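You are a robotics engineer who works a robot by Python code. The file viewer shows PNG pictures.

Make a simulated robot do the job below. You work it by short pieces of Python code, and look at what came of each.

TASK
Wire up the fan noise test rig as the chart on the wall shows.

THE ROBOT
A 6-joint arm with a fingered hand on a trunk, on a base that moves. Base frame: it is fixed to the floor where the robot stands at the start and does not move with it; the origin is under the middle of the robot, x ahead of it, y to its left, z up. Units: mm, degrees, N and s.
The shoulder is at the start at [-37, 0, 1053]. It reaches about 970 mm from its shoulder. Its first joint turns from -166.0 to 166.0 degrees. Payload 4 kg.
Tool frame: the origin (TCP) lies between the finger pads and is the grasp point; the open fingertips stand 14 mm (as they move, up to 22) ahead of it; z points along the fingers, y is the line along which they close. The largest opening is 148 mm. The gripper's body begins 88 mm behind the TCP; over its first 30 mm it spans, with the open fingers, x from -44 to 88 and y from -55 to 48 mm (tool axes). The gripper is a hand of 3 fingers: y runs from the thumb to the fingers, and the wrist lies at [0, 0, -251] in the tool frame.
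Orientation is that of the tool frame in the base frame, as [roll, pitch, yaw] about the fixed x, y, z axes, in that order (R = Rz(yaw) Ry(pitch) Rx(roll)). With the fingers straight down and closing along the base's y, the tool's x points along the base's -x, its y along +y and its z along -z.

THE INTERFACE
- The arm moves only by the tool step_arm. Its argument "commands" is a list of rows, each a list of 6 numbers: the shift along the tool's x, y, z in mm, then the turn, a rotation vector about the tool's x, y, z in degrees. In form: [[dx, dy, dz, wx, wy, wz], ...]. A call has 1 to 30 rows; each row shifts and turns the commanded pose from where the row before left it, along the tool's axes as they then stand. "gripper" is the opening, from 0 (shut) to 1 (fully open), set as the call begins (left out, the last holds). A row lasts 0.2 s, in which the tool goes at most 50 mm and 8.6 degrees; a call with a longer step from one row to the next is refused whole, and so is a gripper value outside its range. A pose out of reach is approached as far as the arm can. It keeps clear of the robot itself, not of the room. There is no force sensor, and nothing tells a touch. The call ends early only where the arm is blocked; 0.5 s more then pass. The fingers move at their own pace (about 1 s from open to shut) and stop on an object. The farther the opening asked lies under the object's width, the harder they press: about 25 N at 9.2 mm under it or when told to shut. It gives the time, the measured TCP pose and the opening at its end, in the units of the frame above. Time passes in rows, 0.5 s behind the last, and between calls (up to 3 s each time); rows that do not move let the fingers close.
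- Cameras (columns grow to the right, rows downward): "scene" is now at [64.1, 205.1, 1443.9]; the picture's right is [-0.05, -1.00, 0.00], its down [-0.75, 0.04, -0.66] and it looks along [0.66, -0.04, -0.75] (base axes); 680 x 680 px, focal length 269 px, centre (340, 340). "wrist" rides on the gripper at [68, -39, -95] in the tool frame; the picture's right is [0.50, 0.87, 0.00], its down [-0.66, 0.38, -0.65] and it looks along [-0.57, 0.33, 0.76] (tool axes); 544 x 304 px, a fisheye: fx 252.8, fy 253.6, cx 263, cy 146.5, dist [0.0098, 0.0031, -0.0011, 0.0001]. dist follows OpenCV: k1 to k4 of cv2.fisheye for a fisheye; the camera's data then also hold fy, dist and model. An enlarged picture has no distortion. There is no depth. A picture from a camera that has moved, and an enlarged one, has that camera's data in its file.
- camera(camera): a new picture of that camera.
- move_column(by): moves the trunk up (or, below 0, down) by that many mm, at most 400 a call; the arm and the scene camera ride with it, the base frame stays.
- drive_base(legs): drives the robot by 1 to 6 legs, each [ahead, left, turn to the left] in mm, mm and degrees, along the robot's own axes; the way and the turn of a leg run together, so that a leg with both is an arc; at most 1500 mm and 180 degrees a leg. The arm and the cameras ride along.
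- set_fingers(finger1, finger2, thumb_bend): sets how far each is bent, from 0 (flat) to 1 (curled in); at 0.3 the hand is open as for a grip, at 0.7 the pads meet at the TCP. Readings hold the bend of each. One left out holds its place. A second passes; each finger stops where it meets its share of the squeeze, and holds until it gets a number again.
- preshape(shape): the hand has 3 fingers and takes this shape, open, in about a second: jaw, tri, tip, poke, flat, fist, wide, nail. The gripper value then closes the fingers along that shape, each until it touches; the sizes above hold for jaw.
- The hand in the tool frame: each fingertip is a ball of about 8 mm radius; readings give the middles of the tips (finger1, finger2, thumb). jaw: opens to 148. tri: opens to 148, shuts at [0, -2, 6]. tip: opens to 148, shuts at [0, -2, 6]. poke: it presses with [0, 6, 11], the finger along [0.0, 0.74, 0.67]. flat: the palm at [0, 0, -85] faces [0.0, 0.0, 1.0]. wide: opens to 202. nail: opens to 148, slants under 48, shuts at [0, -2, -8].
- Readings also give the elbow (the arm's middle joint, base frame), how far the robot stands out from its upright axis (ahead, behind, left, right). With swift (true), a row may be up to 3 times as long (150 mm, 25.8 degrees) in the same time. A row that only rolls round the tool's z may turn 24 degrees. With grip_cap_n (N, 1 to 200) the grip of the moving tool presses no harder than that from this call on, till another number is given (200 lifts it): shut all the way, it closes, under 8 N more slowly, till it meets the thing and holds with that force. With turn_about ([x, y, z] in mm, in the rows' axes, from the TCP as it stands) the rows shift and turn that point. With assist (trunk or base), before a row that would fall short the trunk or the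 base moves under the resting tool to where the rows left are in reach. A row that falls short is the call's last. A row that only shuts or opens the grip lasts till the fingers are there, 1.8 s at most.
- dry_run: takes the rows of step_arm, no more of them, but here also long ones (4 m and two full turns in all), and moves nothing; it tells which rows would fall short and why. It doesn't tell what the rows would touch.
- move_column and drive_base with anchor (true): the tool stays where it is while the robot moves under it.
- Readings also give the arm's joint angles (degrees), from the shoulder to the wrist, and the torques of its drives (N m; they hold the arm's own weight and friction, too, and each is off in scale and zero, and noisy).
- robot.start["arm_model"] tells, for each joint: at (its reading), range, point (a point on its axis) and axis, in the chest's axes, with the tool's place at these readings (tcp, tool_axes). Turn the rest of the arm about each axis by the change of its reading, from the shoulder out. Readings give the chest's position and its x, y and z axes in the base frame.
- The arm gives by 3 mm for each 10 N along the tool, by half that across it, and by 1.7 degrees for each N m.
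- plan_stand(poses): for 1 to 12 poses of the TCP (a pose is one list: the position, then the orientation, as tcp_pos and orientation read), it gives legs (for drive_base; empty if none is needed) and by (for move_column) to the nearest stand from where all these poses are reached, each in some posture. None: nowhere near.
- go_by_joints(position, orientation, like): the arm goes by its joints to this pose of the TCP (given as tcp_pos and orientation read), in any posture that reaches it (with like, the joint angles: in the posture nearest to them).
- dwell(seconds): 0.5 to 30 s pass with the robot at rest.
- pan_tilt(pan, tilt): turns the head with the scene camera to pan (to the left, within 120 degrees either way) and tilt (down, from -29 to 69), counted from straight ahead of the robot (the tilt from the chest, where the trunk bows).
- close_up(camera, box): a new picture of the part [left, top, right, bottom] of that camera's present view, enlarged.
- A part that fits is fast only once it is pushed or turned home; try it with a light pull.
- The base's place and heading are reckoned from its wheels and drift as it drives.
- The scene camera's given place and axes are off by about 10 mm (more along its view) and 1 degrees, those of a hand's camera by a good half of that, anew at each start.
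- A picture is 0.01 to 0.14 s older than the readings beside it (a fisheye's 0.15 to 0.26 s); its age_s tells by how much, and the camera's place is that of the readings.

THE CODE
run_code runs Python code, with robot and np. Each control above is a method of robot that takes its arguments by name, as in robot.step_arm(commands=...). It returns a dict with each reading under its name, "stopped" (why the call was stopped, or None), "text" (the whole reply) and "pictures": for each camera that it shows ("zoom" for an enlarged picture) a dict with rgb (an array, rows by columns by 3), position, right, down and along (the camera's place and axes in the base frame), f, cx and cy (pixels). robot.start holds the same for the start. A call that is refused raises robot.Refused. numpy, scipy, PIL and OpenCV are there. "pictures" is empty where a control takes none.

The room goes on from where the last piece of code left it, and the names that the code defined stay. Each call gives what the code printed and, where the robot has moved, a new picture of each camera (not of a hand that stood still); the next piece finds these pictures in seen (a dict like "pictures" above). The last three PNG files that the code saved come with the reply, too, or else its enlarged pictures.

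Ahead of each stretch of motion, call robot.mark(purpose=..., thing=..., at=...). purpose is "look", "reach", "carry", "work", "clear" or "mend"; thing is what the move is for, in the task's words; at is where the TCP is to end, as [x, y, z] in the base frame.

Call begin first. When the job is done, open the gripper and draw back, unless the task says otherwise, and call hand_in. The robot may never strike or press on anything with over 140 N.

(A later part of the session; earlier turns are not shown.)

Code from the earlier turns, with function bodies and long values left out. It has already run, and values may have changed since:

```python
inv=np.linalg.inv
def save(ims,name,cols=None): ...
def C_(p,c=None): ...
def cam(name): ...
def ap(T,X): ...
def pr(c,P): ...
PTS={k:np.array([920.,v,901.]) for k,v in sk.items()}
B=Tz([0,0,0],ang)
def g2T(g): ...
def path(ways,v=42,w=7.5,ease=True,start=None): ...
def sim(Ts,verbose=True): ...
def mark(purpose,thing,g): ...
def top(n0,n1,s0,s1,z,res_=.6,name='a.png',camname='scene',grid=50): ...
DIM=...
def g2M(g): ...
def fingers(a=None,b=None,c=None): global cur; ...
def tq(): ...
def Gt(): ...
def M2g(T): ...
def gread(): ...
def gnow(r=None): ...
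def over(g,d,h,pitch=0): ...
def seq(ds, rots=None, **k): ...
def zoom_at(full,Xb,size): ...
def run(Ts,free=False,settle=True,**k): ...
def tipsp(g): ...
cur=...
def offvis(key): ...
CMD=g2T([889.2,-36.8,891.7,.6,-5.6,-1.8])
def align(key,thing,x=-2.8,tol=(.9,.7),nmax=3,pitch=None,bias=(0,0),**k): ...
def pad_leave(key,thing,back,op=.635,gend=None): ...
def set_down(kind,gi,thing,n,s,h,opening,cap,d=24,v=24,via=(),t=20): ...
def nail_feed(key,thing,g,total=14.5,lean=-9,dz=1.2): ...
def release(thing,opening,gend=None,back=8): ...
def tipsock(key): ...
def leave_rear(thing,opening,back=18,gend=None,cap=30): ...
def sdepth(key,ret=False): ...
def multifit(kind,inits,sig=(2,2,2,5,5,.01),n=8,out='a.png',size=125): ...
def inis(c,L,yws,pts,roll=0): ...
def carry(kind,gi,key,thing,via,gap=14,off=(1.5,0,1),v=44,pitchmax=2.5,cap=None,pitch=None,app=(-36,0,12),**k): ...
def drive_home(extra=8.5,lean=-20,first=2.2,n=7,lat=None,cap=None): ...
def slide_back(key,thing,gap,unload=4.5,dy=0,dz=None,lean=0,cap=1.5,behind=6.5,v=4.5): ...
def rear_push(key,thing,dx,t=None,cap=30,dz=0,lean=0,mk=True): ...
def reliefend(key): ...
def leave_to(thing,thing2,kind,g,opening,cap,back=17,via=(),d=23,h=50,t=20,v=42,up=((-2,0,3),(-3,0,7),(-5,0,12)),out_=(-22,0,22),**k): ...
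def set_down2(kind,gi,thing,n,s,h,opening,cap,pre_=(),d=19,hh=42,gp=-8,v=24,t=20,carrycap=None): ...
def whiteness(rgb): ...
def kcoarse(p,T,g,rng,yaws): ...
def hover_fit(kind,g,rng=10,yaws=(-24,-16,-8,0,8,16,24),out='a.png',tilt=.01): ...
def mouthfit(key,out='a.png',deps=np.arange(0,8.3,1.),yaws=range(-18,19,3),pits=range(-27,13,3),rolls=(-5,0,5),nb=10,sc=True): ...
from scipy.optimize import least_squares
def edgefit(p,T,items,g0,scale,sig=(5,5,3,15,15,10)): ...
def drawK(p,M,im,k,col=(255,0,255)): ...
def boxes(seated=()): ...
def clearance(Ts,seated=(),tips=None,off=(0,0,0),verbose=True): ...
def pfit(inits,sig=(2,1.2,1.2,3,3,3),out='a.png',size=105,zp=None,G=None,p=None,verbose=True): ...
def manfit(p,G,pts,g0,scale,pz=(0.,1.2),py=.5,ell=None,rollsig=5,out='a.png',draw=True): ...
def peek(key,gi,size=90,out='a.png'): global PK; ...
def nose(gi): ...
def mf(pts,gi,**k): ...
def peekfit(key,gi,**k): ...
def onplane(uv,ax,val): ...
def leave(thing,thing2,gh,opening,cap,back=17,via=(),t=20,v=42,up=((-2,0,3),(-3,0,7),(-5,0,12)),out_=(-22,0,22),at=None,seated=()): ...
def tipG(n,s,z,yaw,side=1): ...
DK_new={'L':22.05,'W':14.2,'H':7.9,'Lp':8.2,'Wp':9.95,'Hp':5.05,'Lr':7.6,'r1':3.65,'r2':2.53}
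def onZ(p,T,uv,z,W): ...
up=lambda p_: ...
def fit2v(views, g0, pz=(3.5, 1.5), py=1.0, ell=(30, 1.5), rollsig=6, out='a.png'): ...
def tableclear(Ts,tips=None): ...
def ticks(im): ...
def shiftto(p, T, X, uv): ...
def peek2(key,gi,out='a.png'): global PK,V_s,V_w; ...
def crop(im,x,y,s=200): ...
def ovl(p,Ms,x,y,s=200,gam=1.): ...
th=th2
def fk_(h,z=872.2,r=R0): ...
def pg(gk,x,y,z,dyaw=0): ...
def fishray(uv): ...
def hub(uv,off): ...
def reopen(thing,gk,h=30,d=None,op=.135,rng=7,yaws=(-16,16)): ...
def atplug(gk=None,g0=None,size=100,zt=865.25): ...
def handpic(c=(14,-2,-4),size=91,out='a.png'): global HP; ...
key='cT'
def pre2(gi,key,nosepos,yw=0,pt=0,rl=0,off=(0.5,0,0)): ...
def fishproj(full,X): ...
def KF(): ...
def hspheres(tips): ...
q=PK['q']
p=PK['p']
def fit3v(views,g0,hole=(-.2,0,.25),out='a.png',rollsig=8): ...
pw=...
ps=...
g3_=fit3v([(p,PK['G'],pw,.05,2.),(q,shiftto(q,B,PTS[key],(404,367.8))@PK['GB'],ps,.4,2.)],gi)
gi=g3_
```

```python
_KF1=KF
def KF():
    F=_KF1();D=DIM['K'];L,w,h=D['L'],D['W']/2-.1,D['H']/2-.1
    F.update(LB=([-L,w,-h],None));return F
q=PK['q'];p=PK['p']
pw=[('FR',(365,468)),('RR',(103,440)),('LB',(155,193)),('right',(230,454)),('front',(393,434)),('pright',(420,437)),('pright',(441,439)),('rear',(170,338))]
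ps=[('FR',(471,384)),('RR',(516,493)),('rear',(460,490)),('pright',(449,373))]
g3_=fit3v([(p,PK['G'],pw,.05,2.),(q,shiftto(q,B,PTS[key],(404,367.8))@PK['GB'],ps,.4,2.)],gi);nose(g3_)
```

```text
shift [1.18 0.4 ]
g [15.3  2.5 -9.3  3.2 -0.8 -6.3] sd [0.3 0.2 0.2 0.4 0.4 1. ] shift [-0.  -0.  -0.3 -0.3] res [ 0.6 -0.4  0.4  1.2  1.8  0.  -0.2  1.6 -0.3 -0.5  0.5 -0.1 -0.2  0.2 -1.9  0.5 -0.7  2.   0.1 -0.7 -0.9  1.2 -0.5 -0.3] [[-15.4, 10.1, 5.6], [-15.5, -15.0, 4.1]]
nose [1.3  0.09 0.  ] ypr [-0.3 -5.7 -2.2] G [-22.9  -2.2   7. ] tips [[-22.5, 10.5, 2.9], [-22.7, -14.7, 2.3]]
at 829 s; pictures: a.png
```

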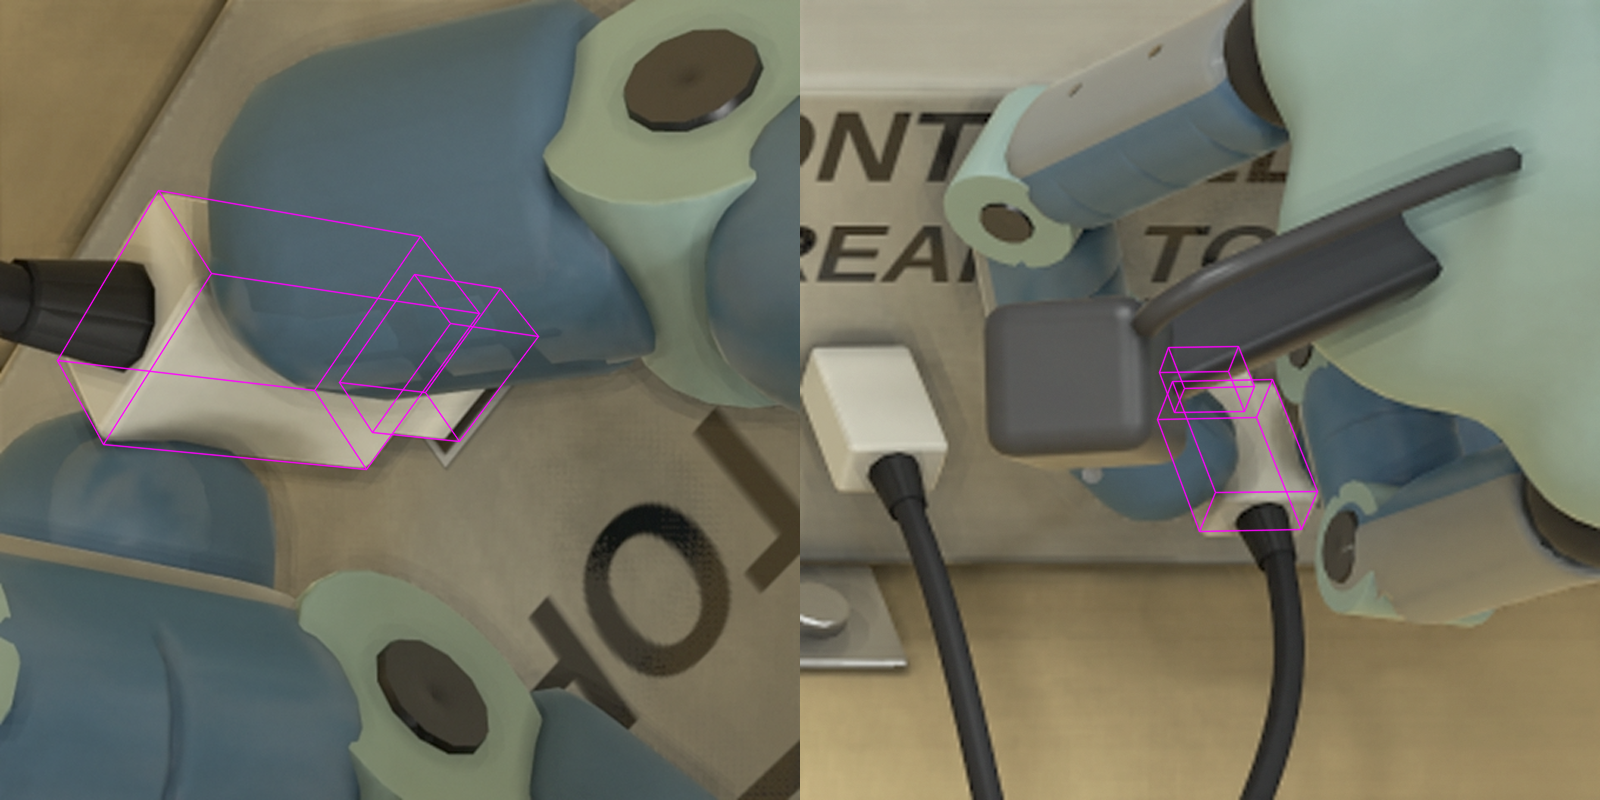

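```python
gi=g3_;mark('work',th,gnow()+[-14,0,-5,0,0,0])
seq([[-1.5,0,-1.],[-2,0,-1.3],[-2.5,0,-1.2]],grip_cap_n=2.5);tq();peek2(key,gi)
```

```text
t 829.8 G [ 890.4 -329.2  904.7   -3.4   -4.8    4.4] read-cmd [-0.4  0.3  1.7  0.1  0.   0.1] q [ 14  23  86  19  37 -22] tips [[12.3, 4.4, -4.9], [-12.8, 5.2, -6.2], [0.3, 26.7, -40.5]] [0.71, 0.71, 0.99]
tq [  0.78 -19.2   -7.79   0.1   -0.31   0.07]
nose [-4.22 -0.19 -2.43] ypr [-0.3 -6.  -2.2] G [-28.5  -2.4   4.5] tips [[-27.1, 10.2, 0.1], [-28.2, -15.0, -0.3]]
at 830 s; pictures: scene, wrist, a.png, b.png
```

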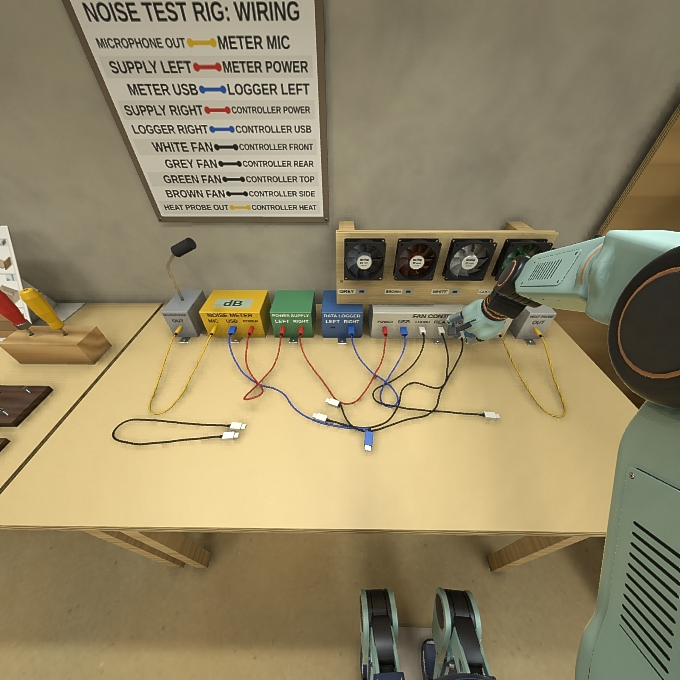

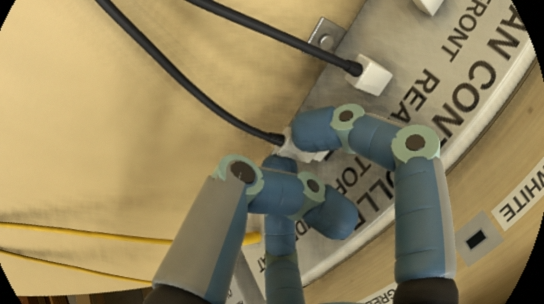

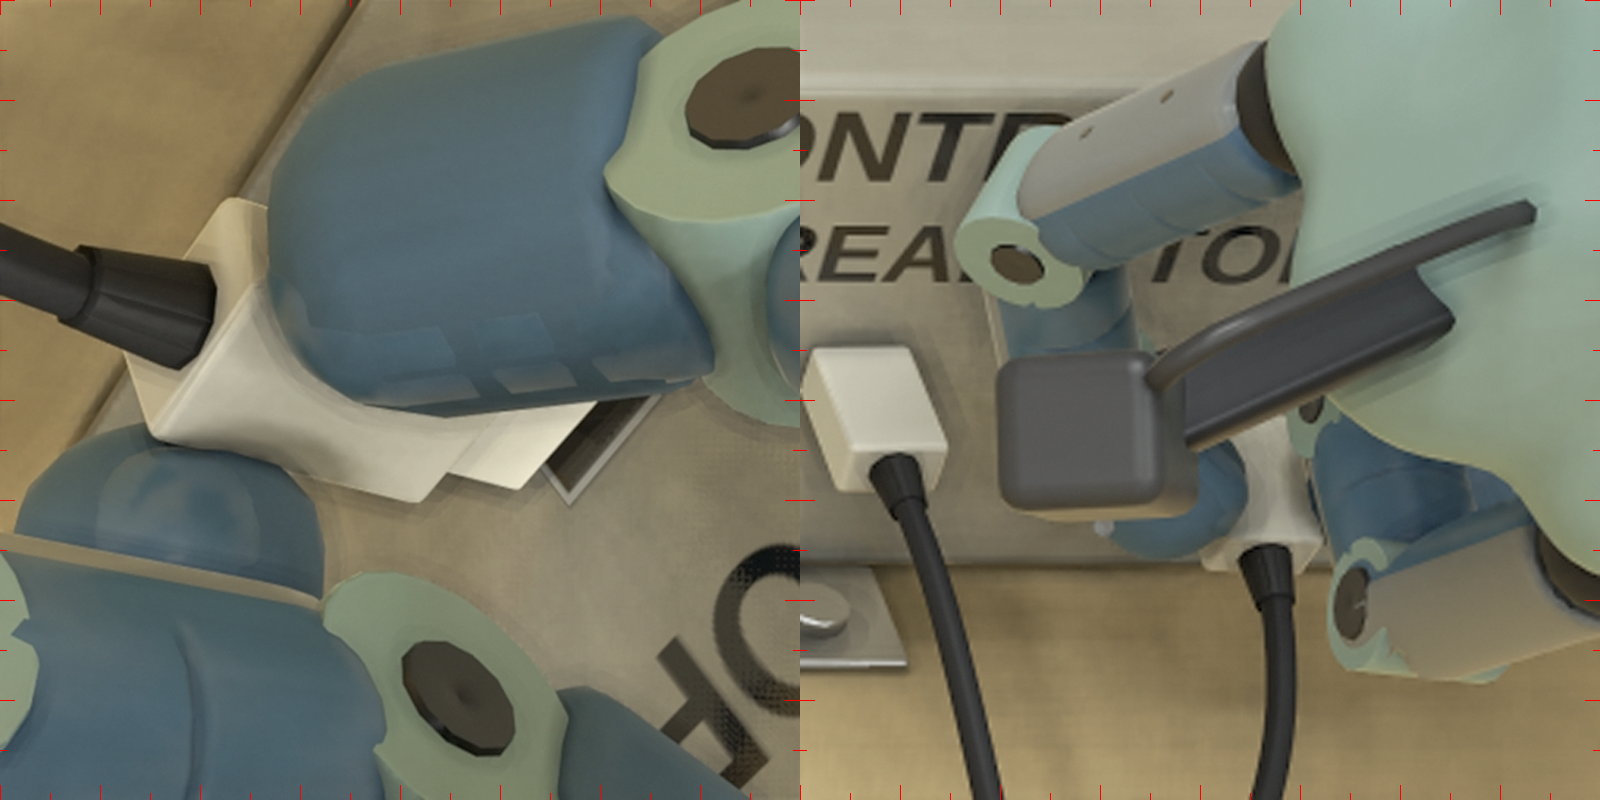

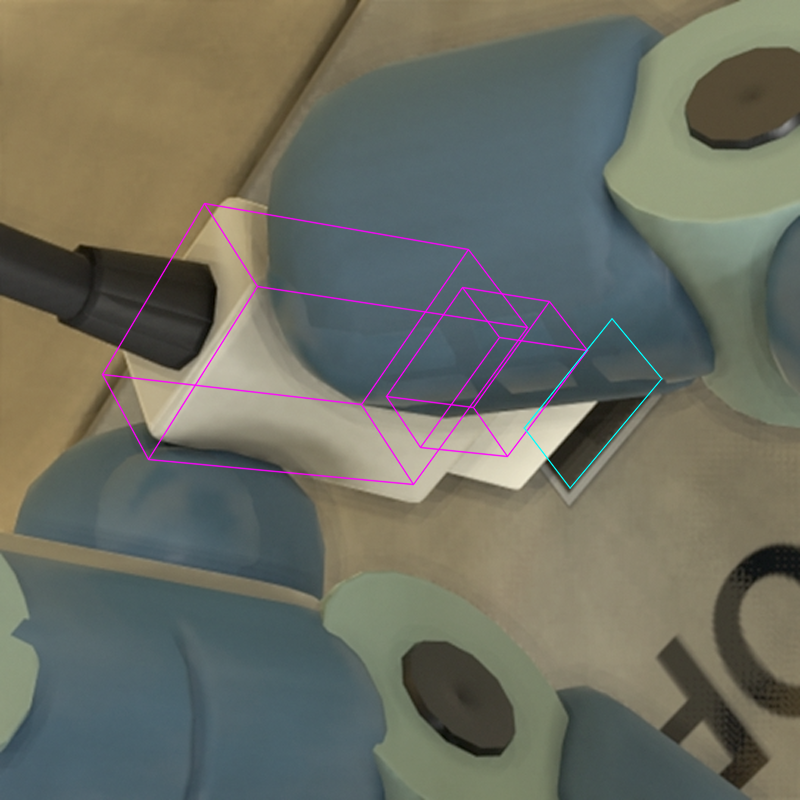

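```python
q=PK['q'];p=PK['p']
pw=[('FR',(417,503)),('RR',(151,438)),('LB',(230,197)),('PR',(518,490)),('right',(290,471)),('front',(446,473)),('pfront',(597,402)),('rear',(225,340))]
ps=[('RR',(519,538)),('rear',(460,535))]
g3_=fit2v([(p,PK['G'],pw,.05,2.),(q,shiftto(q,B,PTS[key],(404,367.8))@PK['GB'],ps,.4,2.)],gi,(4.5,2.),2.5,(15.5,3),10);nose(g3_)
top(560,930,-420,60,864,res_=.5,name='b.png')
```

```text
shift [1.05 0.41]
g [16.7  1.9 -8.   0.7 -7.3 -3.9] sd [0.6 0.5 0.4 0.4 0.4 0.8] nose sd [0.63 0.44 0.39] shift [-0.   0.  -0.3  0. ] res 1.1 [[-15.8, 10.3, 5.5], [-15.6, -14.9, 5.3]]
nose [-3.14 -1.43 -0.18] ypr [ -3.3 -12.4   0.5] G [-28.5  -2.4   4.5] tips [[-27.1, 10.2, 0.1], [-28.2, -15.0, -0.3]]
px->n=930-0.5*y, s=60-0.5*x
at 830 s; pictures: a.png, b.png
```

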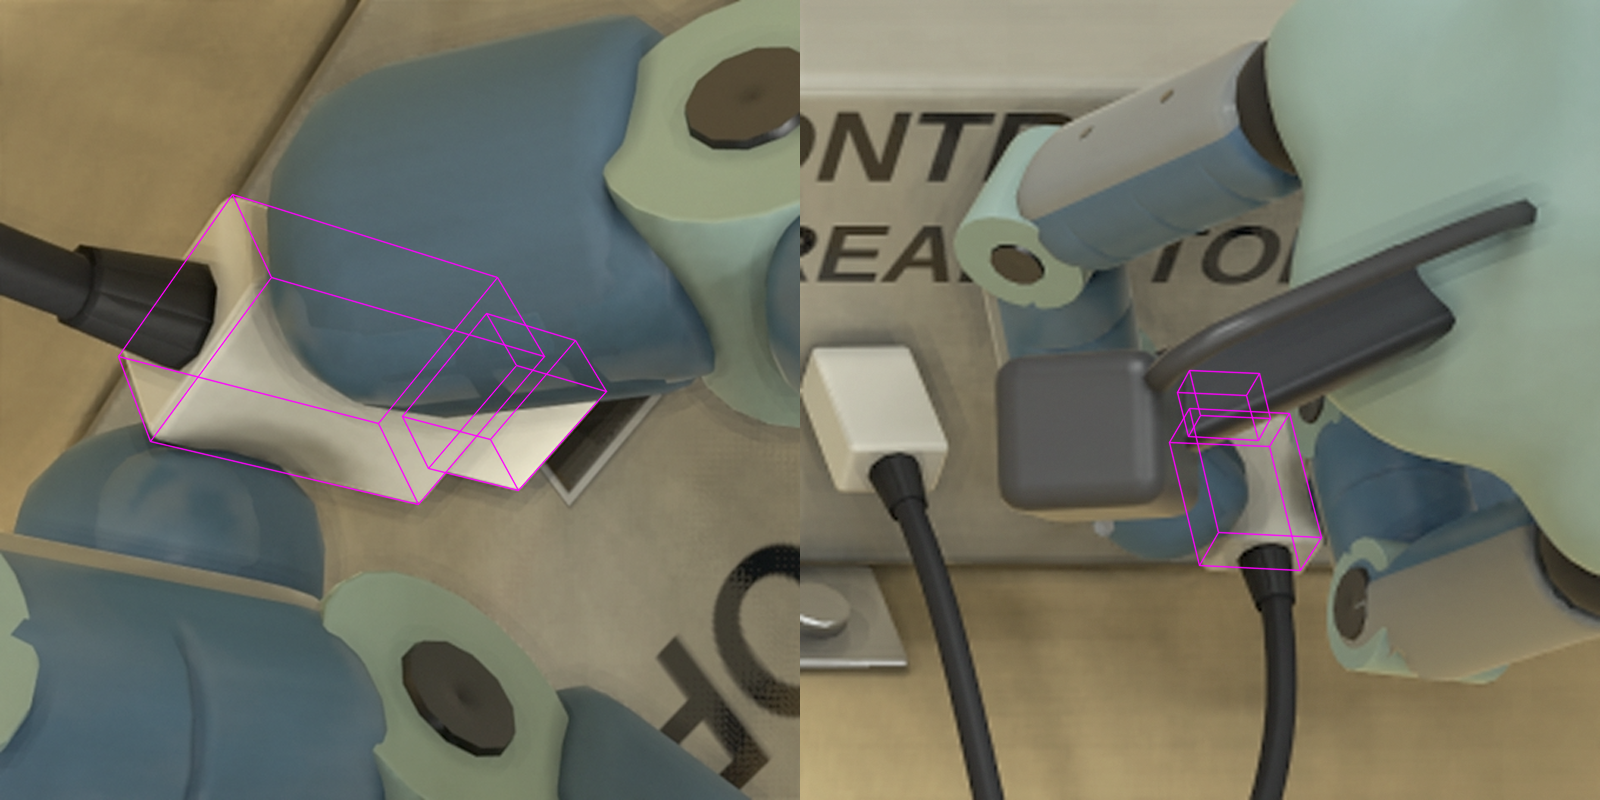

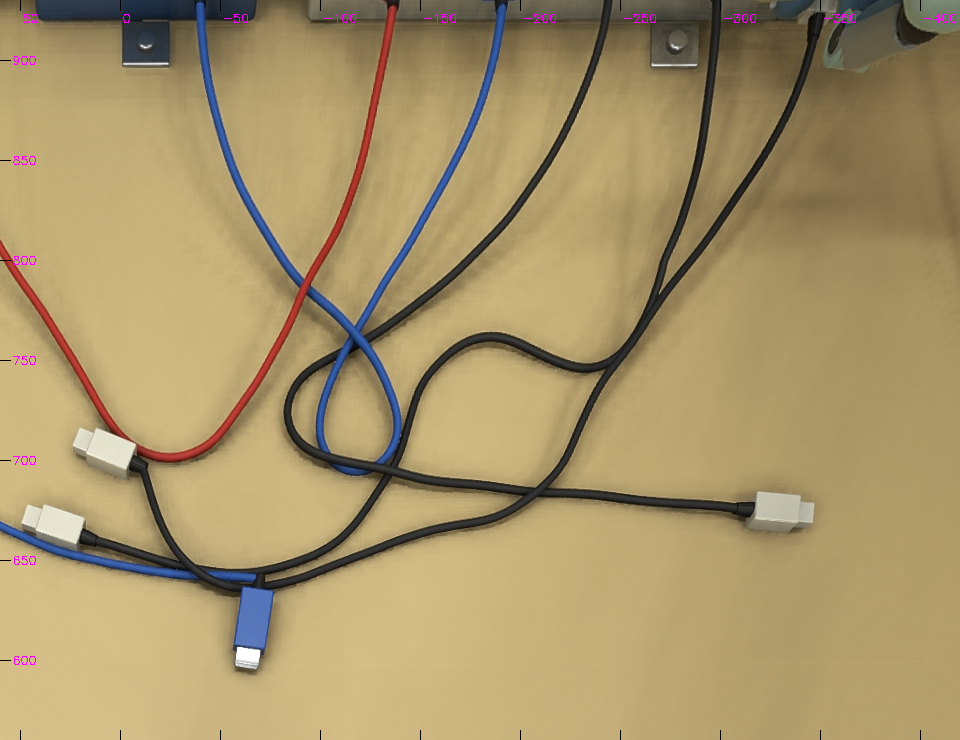

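```python
gi=g3_;DIM['K']=DK_new
gk=set_down2('K',gi,th,892,-340,-15,.11,30,pre_=([882,-331,898,-8,-2,2],),d=24,hh=29,gp=0,v=14,carrycap=8)
print(gnow(),gread());clearance([CMD],('cR',))
```

```text
sim ok True n 4 end [11. 24. 87.  1. 37.  5.  0.] min [ 11.  23.  86.   1.  37. -22.   0.] max [14. 24. 87. 19. 38.  5.  0.] min|J6| 37.0 maxstep [ 2.  1.  0.  9.  1. 13.]
t 830.9 G [ 875.4 -337.3  875.2  -15.7    0.     0. ] read-cmd [ 0.4  0.7 -0.2  0.1  0.1  0. ] q [10 24 87  0 37  5] tips [[12.3, 4.4, -4.9], [-12.8, 5.2, -6.2], [0.2, 26.5, -42.2]] [0.71, 0.71, 1.0]
tq [  0.61 -19.26  -6.24  -0.06  -0.03   0.01]
t 832.0 G [ 868.9 -333.8  894.   -15.     0.    -0. ] read-cmd [ 0.3  0.1 -0.5 -0.1  0.1 -0.2] q [10 22 88  0 39  5] tips [[14.2, 9.9, -7.2], [-15.9, 8.2, -7.9], [-0.4, -4.6, -14.2]] [0.7, 0.7, 0.94]
t 833.2 G [ 868.9 -333.8  894.   -15.     0.    -0. ] read-cmd [ 0.5 -0.1 -0.3 -0.1  0.1 -0.2] q [10 22 88  0 39  5] tips [[14.0, 8.1, -7.9], [-15.0, 7.9, -8.5], [-0.3, 29.2, -40.2]] [0.71, 0.71, 1.0]
tips in G [[2.7, 14.0, -1.3], [2.3, -15.0, -0.8], [11.5, -0.3, 36.3]]
K [ 888.2 -345.2  864.9  -35.1    0.     0. ] score 6.3 table by vision 860.9
[ 869.07 -333.81  893.92  -15.07    0.05   -0.09] [ 869.44 -333.91  893.74  -15.15    0.1    -0.2 ]
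{'ctrl': (16.9, 0, 9), 'cR': (9.2, 0, 5), 'cRr': (10.7, 0, 5)}
at 833 s; pictures: scene, wrist, a.png
```

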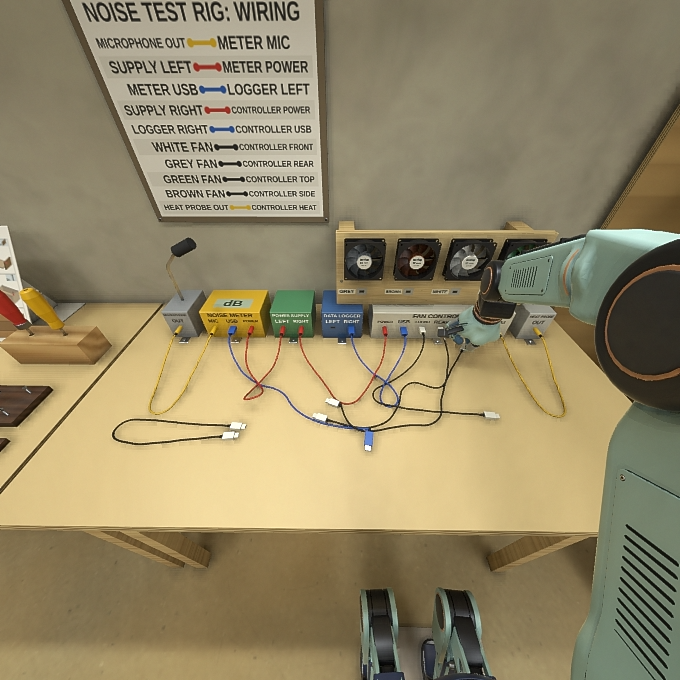

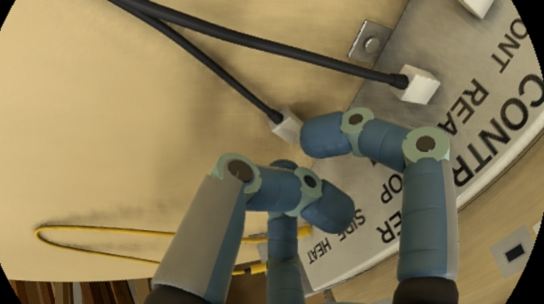

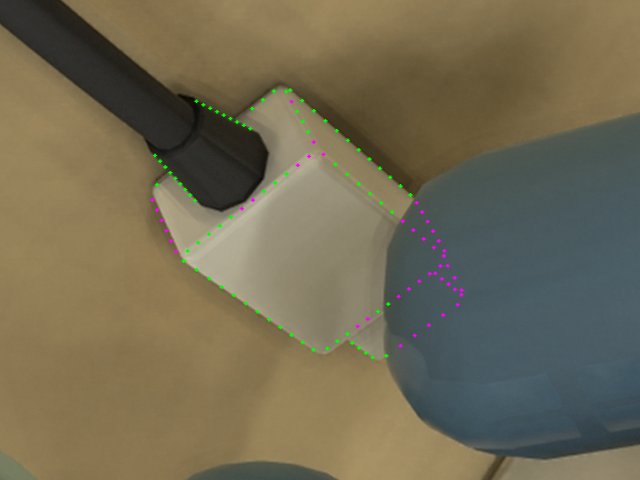

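```python
gk[2]=865.25
gh=over(gk,28,4.75);Ts=path([over(gk,28,17),gh],v=12,w=8);sim(Ts);c=clearance(Ts,('cR',));print(gh)
if c['cR'][0]>4 and c['ctrl'][0]>4:
    mark('reach',th,gh);run(Ts);tq();g1=atplug(gk)
```

```text
sim ok True n 5 end [  7.  24.  88. -13.  39.  37.   0.] min [  7.  22.  87. -13.  39.   4.   0.] max [11. 24. 88.  1. 41. 37.  0.] min|J6| 39.0 maxstep [ 1.  1.  0.  5.  1. 12.]
{'ctrl': (6.0, 5, 9), 'cR': (-0.8, 5, 8), 'cRr': (3.4, 5, 8)}
[ 865.25 -329.08  870.    -35.09    0.      0.  ]
at 833 s; pictures: none, as the robot has not moved
```

```python
for pit,dy,rl in [(0,0,0),(-6,0,0),(-10,0,0),(-6,5,0),(-10,5,0),(-6,0,6),(0,8,0),(-14,0,0)]:
    g=over(gk,28,4.75,pit)+[0,0,0,dy,0,rl];print(pit,dy,rl,end=' ');clearance([g2T(g)],('cR',));tableclear([g2T(g)])
```

```text
0 0 0 {'ctrl': (6.0, 0, 9), 'cR': (-0.8, 0, 8), 'cRr': (3.4, 0, 8)}
table clearance -1.4 0 0
-6 0 0 {'ctrl': (9.8, 0, 9), 'cR': (-2.6, 0, 8), 'cRr': (1.4, 0, 8)}
table clearance -1.1 0 0
-10 0 0 {'ctrl': (12.4, 0, 9), 'cR': (-3.3, 0, 8), 'cRr': (0.1, 0, 8)}
table clearance -0.9 0 0
-6 5 0 {'ctrl': (13.4, 0, 9), 'cR': (-3.7, 0, 8), 'cRr': (-0.9, 0, 8)}
table clearance -1.1 0 0
-10 5 0 {'ctrl': (16.1, 0, 9), 'cR': (-2.8, 0, 8), 'cRr': (-2.0, 0, 8)}
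table clearance -0.9 0 0
-6 0 6 {'ctrl': (13.1, 0, 9), 'cR': (3.1, 0, 7), 'cRr': (6.5, 0, 7)}
table clearance -2.2 0 15
0 8 0 {'ctrl': (11.4, 0, 9), 'cR': (-4.4, 0, 8), 'cRr': (-0.8, 0, 8)}
table clearance -1.4 0 0
-14 0 0 {'ctrl': (15.0, 0, 9), 'cR': (-3.2, 0, 8), 'cRr': (-1.3, 0, 8)}
table clearance -0.7 0 0
at 833 s; pictures: none, as the robot has not moved
```

```python
for pit,dy,rl in [(0,0,6),(0,0,5),(-3,-4,5),(-3,-4,4),(0,-3,4),(-4,-6,5),(2,0,5)]:
    g=over(gk,28,4.75,pit)+[0,0,0,dy,0,rl];print(pit,dy,rl,end=' ');clearance([g2T(g)],('cR',))
S=hspheres(cur['fingertips']);print(np.c_[ap(inv(Gt()),S[:,:3]),S[:,3]][:15].round(1))
```

```text
0 0 6 {'ctrl': (8.8, 0, 9), 'cR': (4.5, 0, 7), 'cRr': (8.6, 0, 7)}
0 0 5 {'ctrl': (8.3, 0, 9), 'cR': (3.7, 0, 8), 'cRr': (7.8, 0, 8)}
-3 -4 5 {'ctrl': (8.0, 0, 9), 'cR': (4.7, 0, 8), 'cRr': (8.8, 0, 8)}
-3 -4 4 {'ctrl': (7.5, 0, 9), 'cR': (3.8, 0, 8), 'cRr': (7.9, 0, 8)}
0 -3 4 {'ctrl': (6.1, 0, 9), 'cR': (4.4, 0, 8), 'cRr': (8.5, 0, 8)}
-4 -6 5 {'ctrl': (7.6, 0, 9), 'cR': (5.4, 0, 8), 'cRr': (9.4, 0, 8)}
2 0 5 {'ctrl': (6.9, 0, 9), 'cR': (4.3, 0, 8), 'cRr': (8.4, 0, 8)}
[[  2.7  14.   -1.3   8.8]
 [  4.   18.7   3.2  10.3]
 [  5.3  23.5   7.6  11. ]
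 [  7.2  30.6  14.3  11.5]
 [  9.1  37.7  21.   11.5]
 [  9.1  40.4  25.6  12. ]
 [  9.1  43.1  30.3  12. ]
 [  9.   45.8  35.   12. ]
 [  9.   48.5  39.7  12. ]
 [  8.9  51.3  44.4  12. ]
 [  5.1  48.6  50.6  12. ]
 [  1.2  46.   56.8  12. ]
 [ -2.7  43.4  63.   12. ]
 [ -6.5  40.7  69.2  12. ]
 [-10.4  38.1  75.4  12. ]]
at 833 s; pictures: none, as the robot has not moved
```

```python
gh=over(gk,28,5.1)+[0,0,0,-1,0,4.5];Ts=path([over(gk,28,17)+[0,0,0,3,0,4.5],gh],v=12,w=8);ok=sim(Ts)[0];c=clearance(Ts,('cR',));print(gh)
if ok and c['cR'][0]>2.5:
    mark('reach',th,gh);run(Ts);tq()
    g0=M2g(inv(g2M(gread()))@g2M(gk));print(g0)
    g1=multifit('K',[g0+[0,0,0,y,0,0] for y in(-4,0,4)]+[g0+[1.5,0,0,0,0,0],g0+[-1.5,0,0,0,0,0]],sig=(1.5,1.5,.5,2,.01,.01),n=5,size=100);print(g1,tipsp(g1))
```

```text
sim ok True n 5 end [ 8. 23. 90. -6. 35. 33.  0.] min [ 8. 22. 88. -6. 35.  4.  0.] max [11. 23. 90.  1. 39. 33.  0.] min|J6| 35.0 maxstep [1. 1. 1. 3. 1. 9.]
{'ctrl': (7.5, 5, 9), 'cR': (3.9, 5, 8), 'cRr': (8.0, 5, 8)}
[ 865.25 -329.08  870.35  -36.09    0.      4.5 ]
t 835.1 G [ 865.3 -329.1  870.3  -36.1   -0.     4.5] read-cmd [-1.6  0.   0.2  0.   0.   0.3] q [ 8 23 90 -6 35 33] tips [[14.0, 8.1, -7.9], [-14.3, 7.9, -7.5], [-0.1, 27.8, -40.9]] [0.71, 0.71, 1.0]
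tq [  0.27 -18.77  -6.53   0.03  -0.25   0.01]
[29.3   0.97 -5.35  0.95  0.08 -4.8 ]
4.45 [27.7  0.4 -5.4 -0.7  0.1 -4.8] [[-25.2, 12.9, 5.2], [-24.9, -15.3, 2.4]]
4.44 [27.7  0.4 -5.4 -0.6  0.1 -4.8] [[-25.2, 12.9, 5.2], [-24.9, -15.2, 2.4]]
4.43 [27.8  0.4 -5.4 -0.7  0.1 -4.8] [[-25.2, 12.9, 5.2], [-25.0, -15.2, 2.4]]
4.43 [27.7  0.4 -5.4 -0.6  0.1 -4.8] [[-25.2, 12.9, 5.2], [-24.9, -15.3, 2.4]]
[27.72  0.4  -5.39 -0.69  0.08 -4.8 ] [[-25.2, 12.9, 5.2], [-24.9, -15.3, 2.4]]
at 835 s; pictures: scene, wrist, a.png
```

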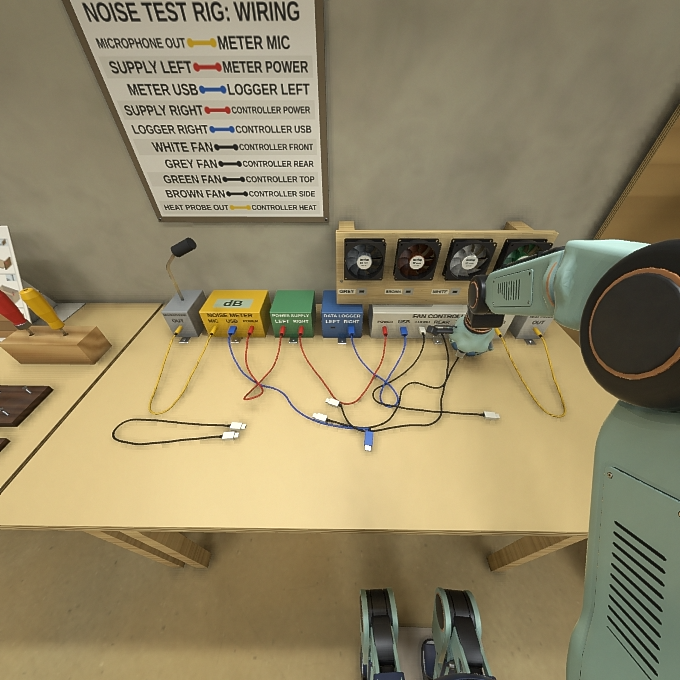

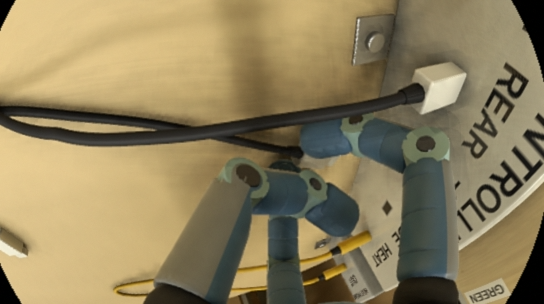

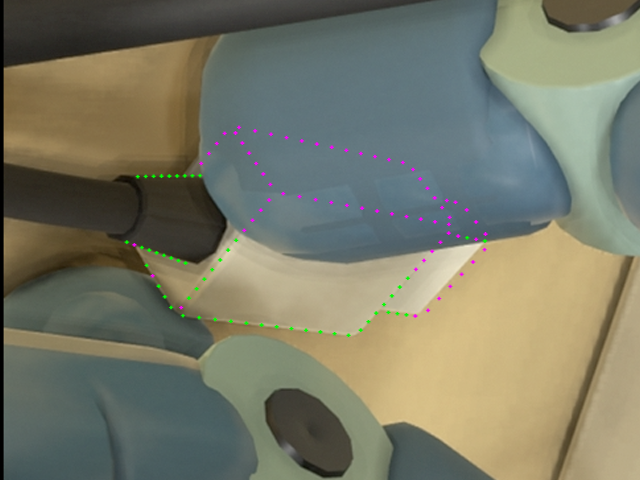

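```python
run([CMD,CMD],settle=False,grip_cap_n=11);fingers(.965,None,.965);tq();handpic((14,-2,-4),91,'b.png')
```

```text
t 835.8 G [ 865.3 -329.1  870.4  -36.1    0.     4.5] read-cmd [-1.6  0.   0.2  0.   0.   0.3] q [ 8 23 90 -6 35 33] tips [[14.0, 8.1, -7.9], [-14.3, 7.9, -7.5], [-0.1, 27.8, -40.9]] [0.71, 0.71, 1.0]
t 837.1 G [ 865.3 -329.1  870.4  -36.1    0.     4.5] read-cmd [-0.8 -1.5  1.6  0.  -0.1  0.3] q [ 8 23 90 -6 36 33] tips [[14.0, 5.2, -7.8], [-13.0, 7.0, -7.1], [-0.3, 27.3, -42.7]] [0.72, 0.71, 1.0]
tips in G [[0.0, 14.0, -2.3], [1.9, -13.0, -2.4], [8.8, -0.3, 38.0]]
tq [ -0.08 -17.56  -5.52   0.2   -0.03   0.08]
at 837 s; pictures: scene, wrist, b.png
```

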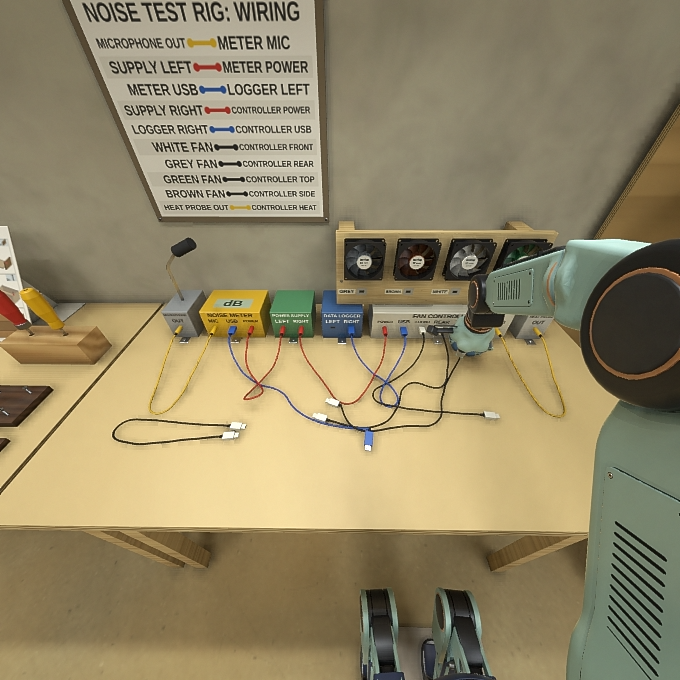

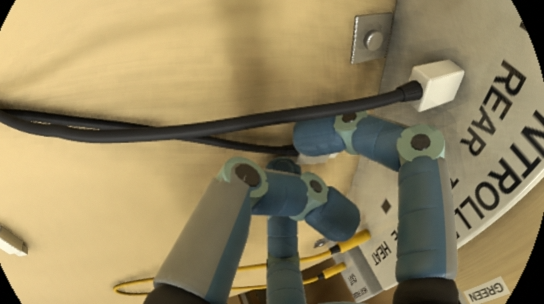

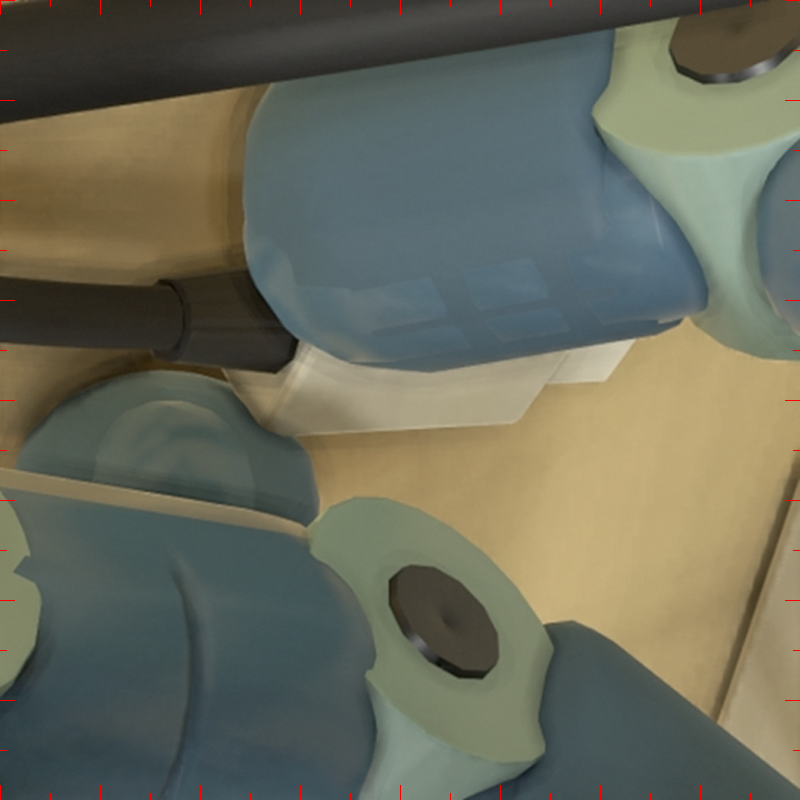

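```python
g0=np.array([27.3,1.5,-6,6,0,-4.8])
g1=multifit('K',[g0+[0,0,0,y,0,0] for y in(-3,0,3)],sig=(1.5,1.5,.7,3,1.5,2),n=5,size=100);print(g1,tipsp(g1),gread())
```

```text
3.76 [25.3  4.8 -7.2 10.3  2.1 -7.8] [[-23.4, 12.9, 5.9], [-26.3, -13.8, 2.0]]
3.65 [26.2  4.1 -7.4 10.1  0.9 -4.2] [[-24.1, 13.9, 5.7], [-27.0, -12.9, 3.7]]
3.22 [27.1  2.6 -6.2  5.2 -0.9 -2.1] [[-25.9, 13.6, 4.7], [-26.4, -13.4, 3.7]]
[25.28  4.83 -7.23 10.28  2.05 -7.84] [[-23.4, 12.9, 5.9], [-26.3, -13.8, 2.0]] [ 864.45 -330.63  871.91  -36.05   -0.1     4.8 ]
at 837 s; pictures: a.png
```

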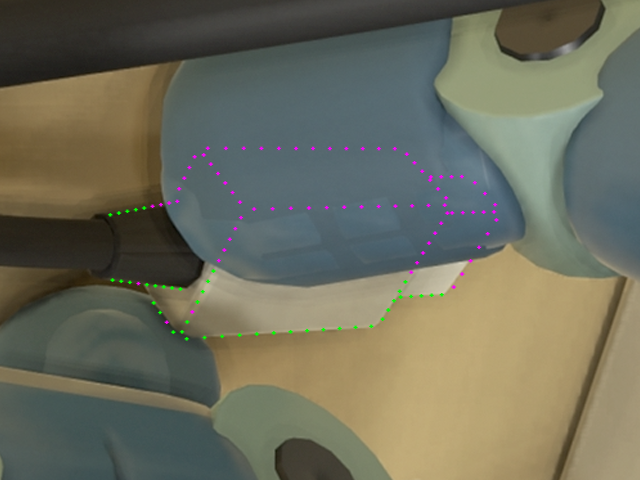

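```python
a=np.radians(-31);d=-1.1*np.array([np.cos(a),np.sin(a),0])
seq([d,d],grip_cap_n=14);tq();print(ap(inv(Gt()),np.array(cur['fingertips'])).round(1).tolist());handpic((14,-2,-4),91,'b.png')
```

```text
t 837.8 G [ 863.4 -327.9  870.4  -36.1    0.     4.5] read-cmd [0.2 0.3 2.4 0.1 0.  0.2] q [ 8 23 90 -6 35 33] tips [[12.2, 6.1, -8.3], [-14.7, 7.7, -7.8], [0.1, 28.5, -39.5]] [0.72, 0.71, 1.0]
tq [ -0.19 -17.79  -5.52   0.11   0.     0.08]
[[0.7, 12.2, -1.6], [2.3, -14.7, -1.5], [11.1, 0.1, 35.4]]
at 838 s; pictures: scene, wrist, b.png
```

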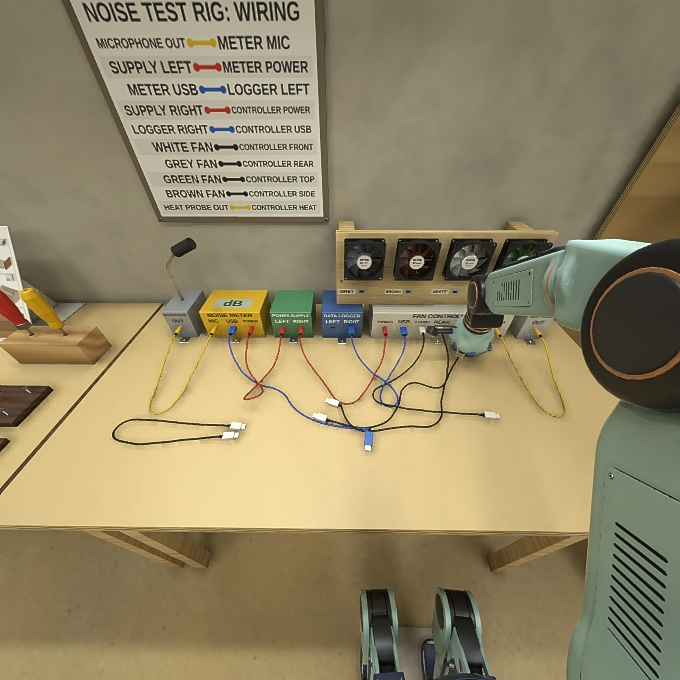

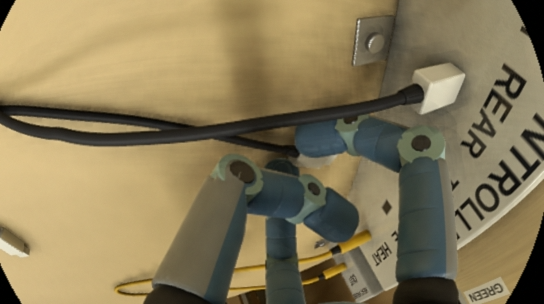

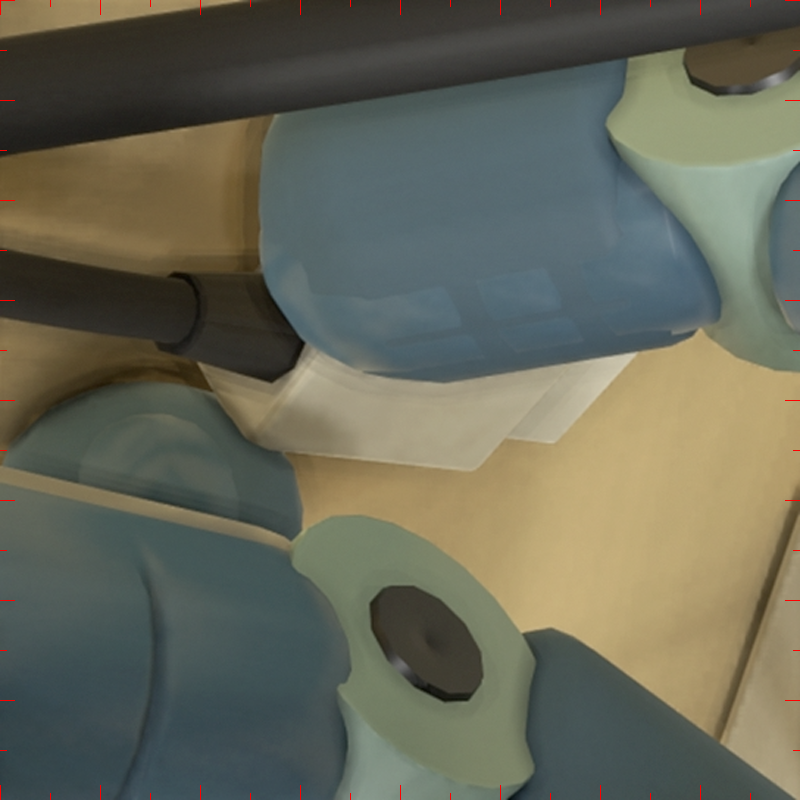

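```python
g0=np.array([26.3,-1,-7,0,0,-4.8])
g1=multifit('K',[g0+[0,0,0,y,0,0] for y in(-3,0,3)],sig=(1.5,1.5,.7,3,1.5,2),n=5,size=100);print(g1,tipsp(g1),gread())
for k_,v_ in cur.items():
    if k_ not in('pictures','text'):print(k_,v_)
```

```text
4.18 [26.   0.2 -6.5 -0.7  1.  -7.7] [[-25.6, 11.0, 6.0], [-23.6, -15.6, 2.5]]
4.18 [25.9  0.2 -6.4 -0.8  1.1 -7.7] [[-25.5, 11.0, 5.9], [-23.5, -15.7, 2.4]]
4.18 [25.9  0.2 -6.4 -0.8  1.1 -7.7] [[-25.5, 11.0, 5.9], [-23.5, -15.7, 2.4]]
[26.    0.16 -6.48 -0.7   1.03 -7.7 ] [[-25.6, 11.0, 6.0], [-23.6, -15.6, 2.5]] [ 863.61 -327.67  872.7   -35.95    0.      4.7 ]
stopped None
time 837.8
tcp_pos [922.1, -23.8, 861.4]
orientation [160.0, -4.7, 73.4]
width 26.7
shape fingers
bend [0.72, 0.71, 1.0]
fingertips [[12.2, 6.1, -8.3], [-14.7, 7.7, -7.8], [0.1, 28.5, -39.5]]
joint angles [8.3, 22.8, 0.0, 90.4, -6.1, 35.3, 33.0]
joint torques [-0.19, -17.79, 0.37, -5.52, 0.11, 0.0, 0.08]
elbow [532.7, -72.0, 1259.9]
joints allow a turn about the tool's z of [140.0, -200.0]
trunk travel left (down, up) [-125.0, 192.0]
robot x, y, heading [329.1, -111.6, 19.0]
stands out [640.0, 317.0, 335.0, 260.0]
chest position [268.1, -133.5, 981.9]
chest axes [[0.9251, 0.3192, -0.2055], [-0.3261, 0.9453, 0.0], [0.1943, 0.067, 0.9787]]
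head pan, tilt [0.0, 42.0]
at 838 s; pictures: a.png
```

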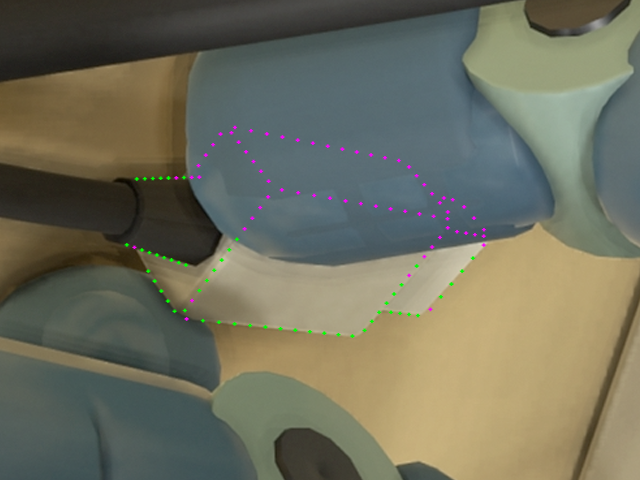

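```python
fingers(.97,None,.97);tq();print(gread());handpic((14,-2,-4),91,'b.png')
```

```text
t 839.1 G [ 863.4 -327.9  870.4  -36.1    0.     4.5] read-cmd [-1.1 -0.1  3.1  0.  -0.1  0.2] q [ 8 23 90 -6 35 33] tips [[12.0, 5.6, -5.0], [-13.7, 7.0, -5.7], [-0.9, 27.3, -42.7]] [0.71, 0.71, 1.0]
tips in G [[1.3, 12.0, -4.8], [2.4, -13.7, -3.7], [8.8, -0.9, 38.0]]
tq [ -0.13 -15.72  -5.01   0.24   0.02   0.05]
[ 862.29 -328.05  873.41  -36.05   -0.1     4.7 ]
at 839 s; pictures: scene, wrist, b.png
```

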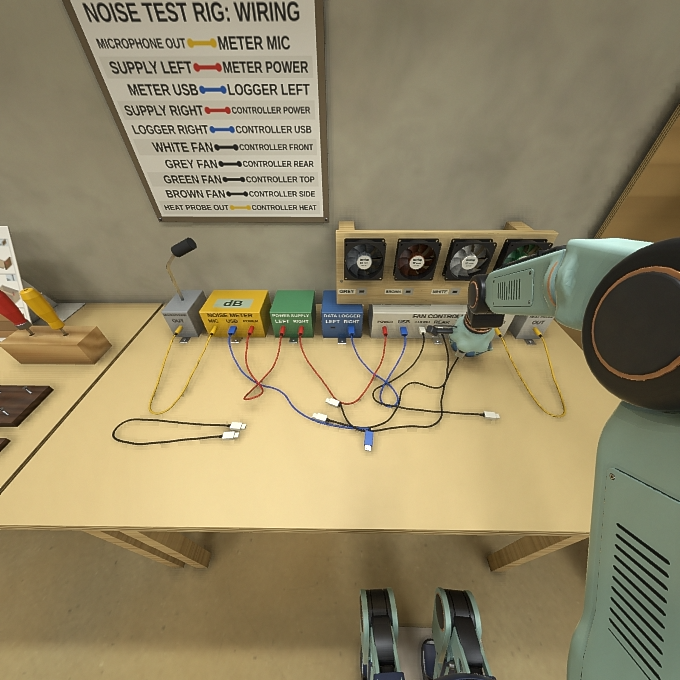

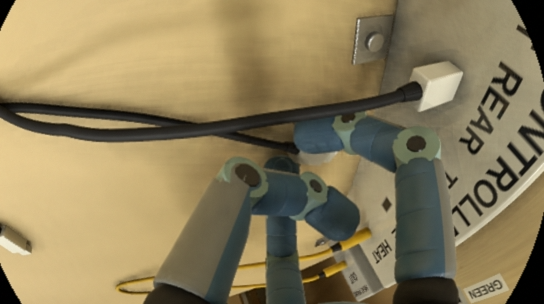

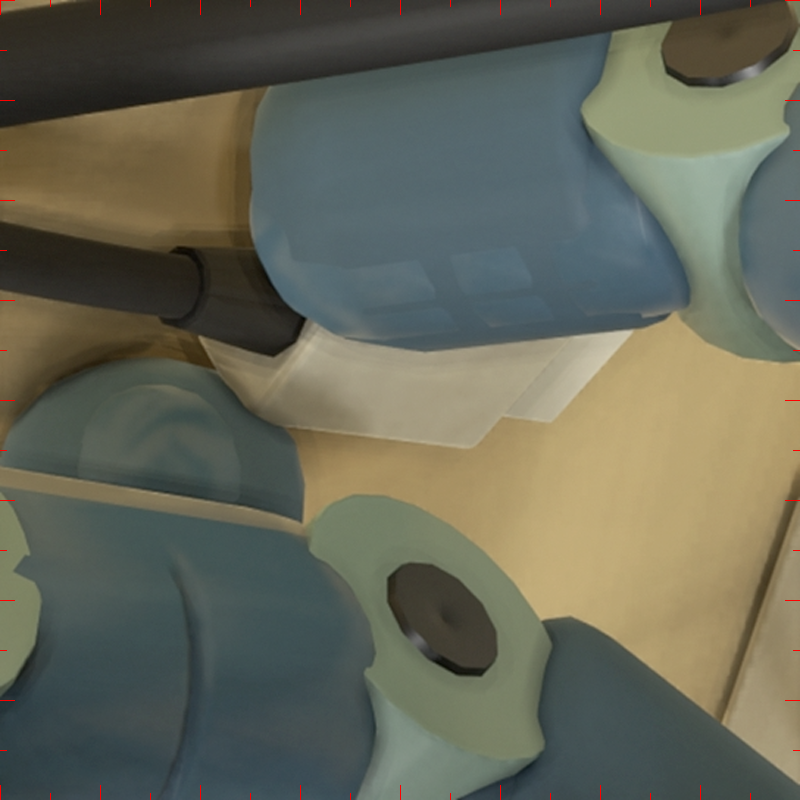

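```python
p,G=HP
pw=[('FR',(472,447)),('PR',(550,422)),('right',(290,426)),('pfront',(632,331)),('front',(505,416)),('pright',(508,417)),('rear',(290,372)),('rel',(178,283))]
F=KF()
def fitw(p,G,pts,g0,zfix=None,rs=4,ps=2):
    c=C_(p);k=800/p['rgb'].shape[0]
    def f(g):
        r=[];M=G@g2M(g)
        for nm,uv in pts:
            a,b=F[nm];uv=np.array(uv,float);A=pr(c,ap(M,a))*k
            if b is None:r+=list((A-uv)/2)
            else:d=pr(c,ap(M,b))*k-A;r.append((d[0]*(uv-A)[1]-d[1]*(uv-A)[0])/np.linalg.norm(d)/2*1.5)
        r+=[(g[5]-g0[5])/rs,(g[4]-g0[4])/ps]
        if zfix is not None:r.append((g[2]-zfix)/.1)
        return np.array(r)
    s=least_squares(f,g0);print(s.x.round(1),'cost',(2*s.cost).round(1),tipsp(s.x));return s.x
for z in(None,-6,-7,-8,-9):g1=fitw(p,G,pw,np.array([28,0,-8,-2,0,-5.]),z)
fs=cam('scene');save(up(zoom_at(fs,ap(B,[868,-331,866]),24)),'a.png')
```

```text
[20.3  4.6 -4.5 -2.5  3.2 -7.3] cost 47.3 [[-19.2, 6.7, -0.5], [-17.1, -18.9, -2.5]]
[22.6  3.1 -6.  -1.8  2.4 -7.5] cost 50.1 [[-21.6, 8.1, 1.3], [-19.7, -17.5, -0.8]]
[24.2  2.  -7.  -1.3  1.8 -7.6] cost 55.0 [[-23.2, 9.1, 2.6], [-21.5, -16.5, 0.4]]
[25.8  1.  -8.  -0.9  1.3 -7.7] cost 62.2 [[-24.7, 10.2, 4.0], [-23.3, -15.4, 1.7]]
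[27.4 -0.  -8.9 -0.4  0.7 -7.7] cost 71.5 [[-26.2, 11.2, 5.4], [-25.0, -14.4, 3.0]]
at 839 s; pictures: a.png
```

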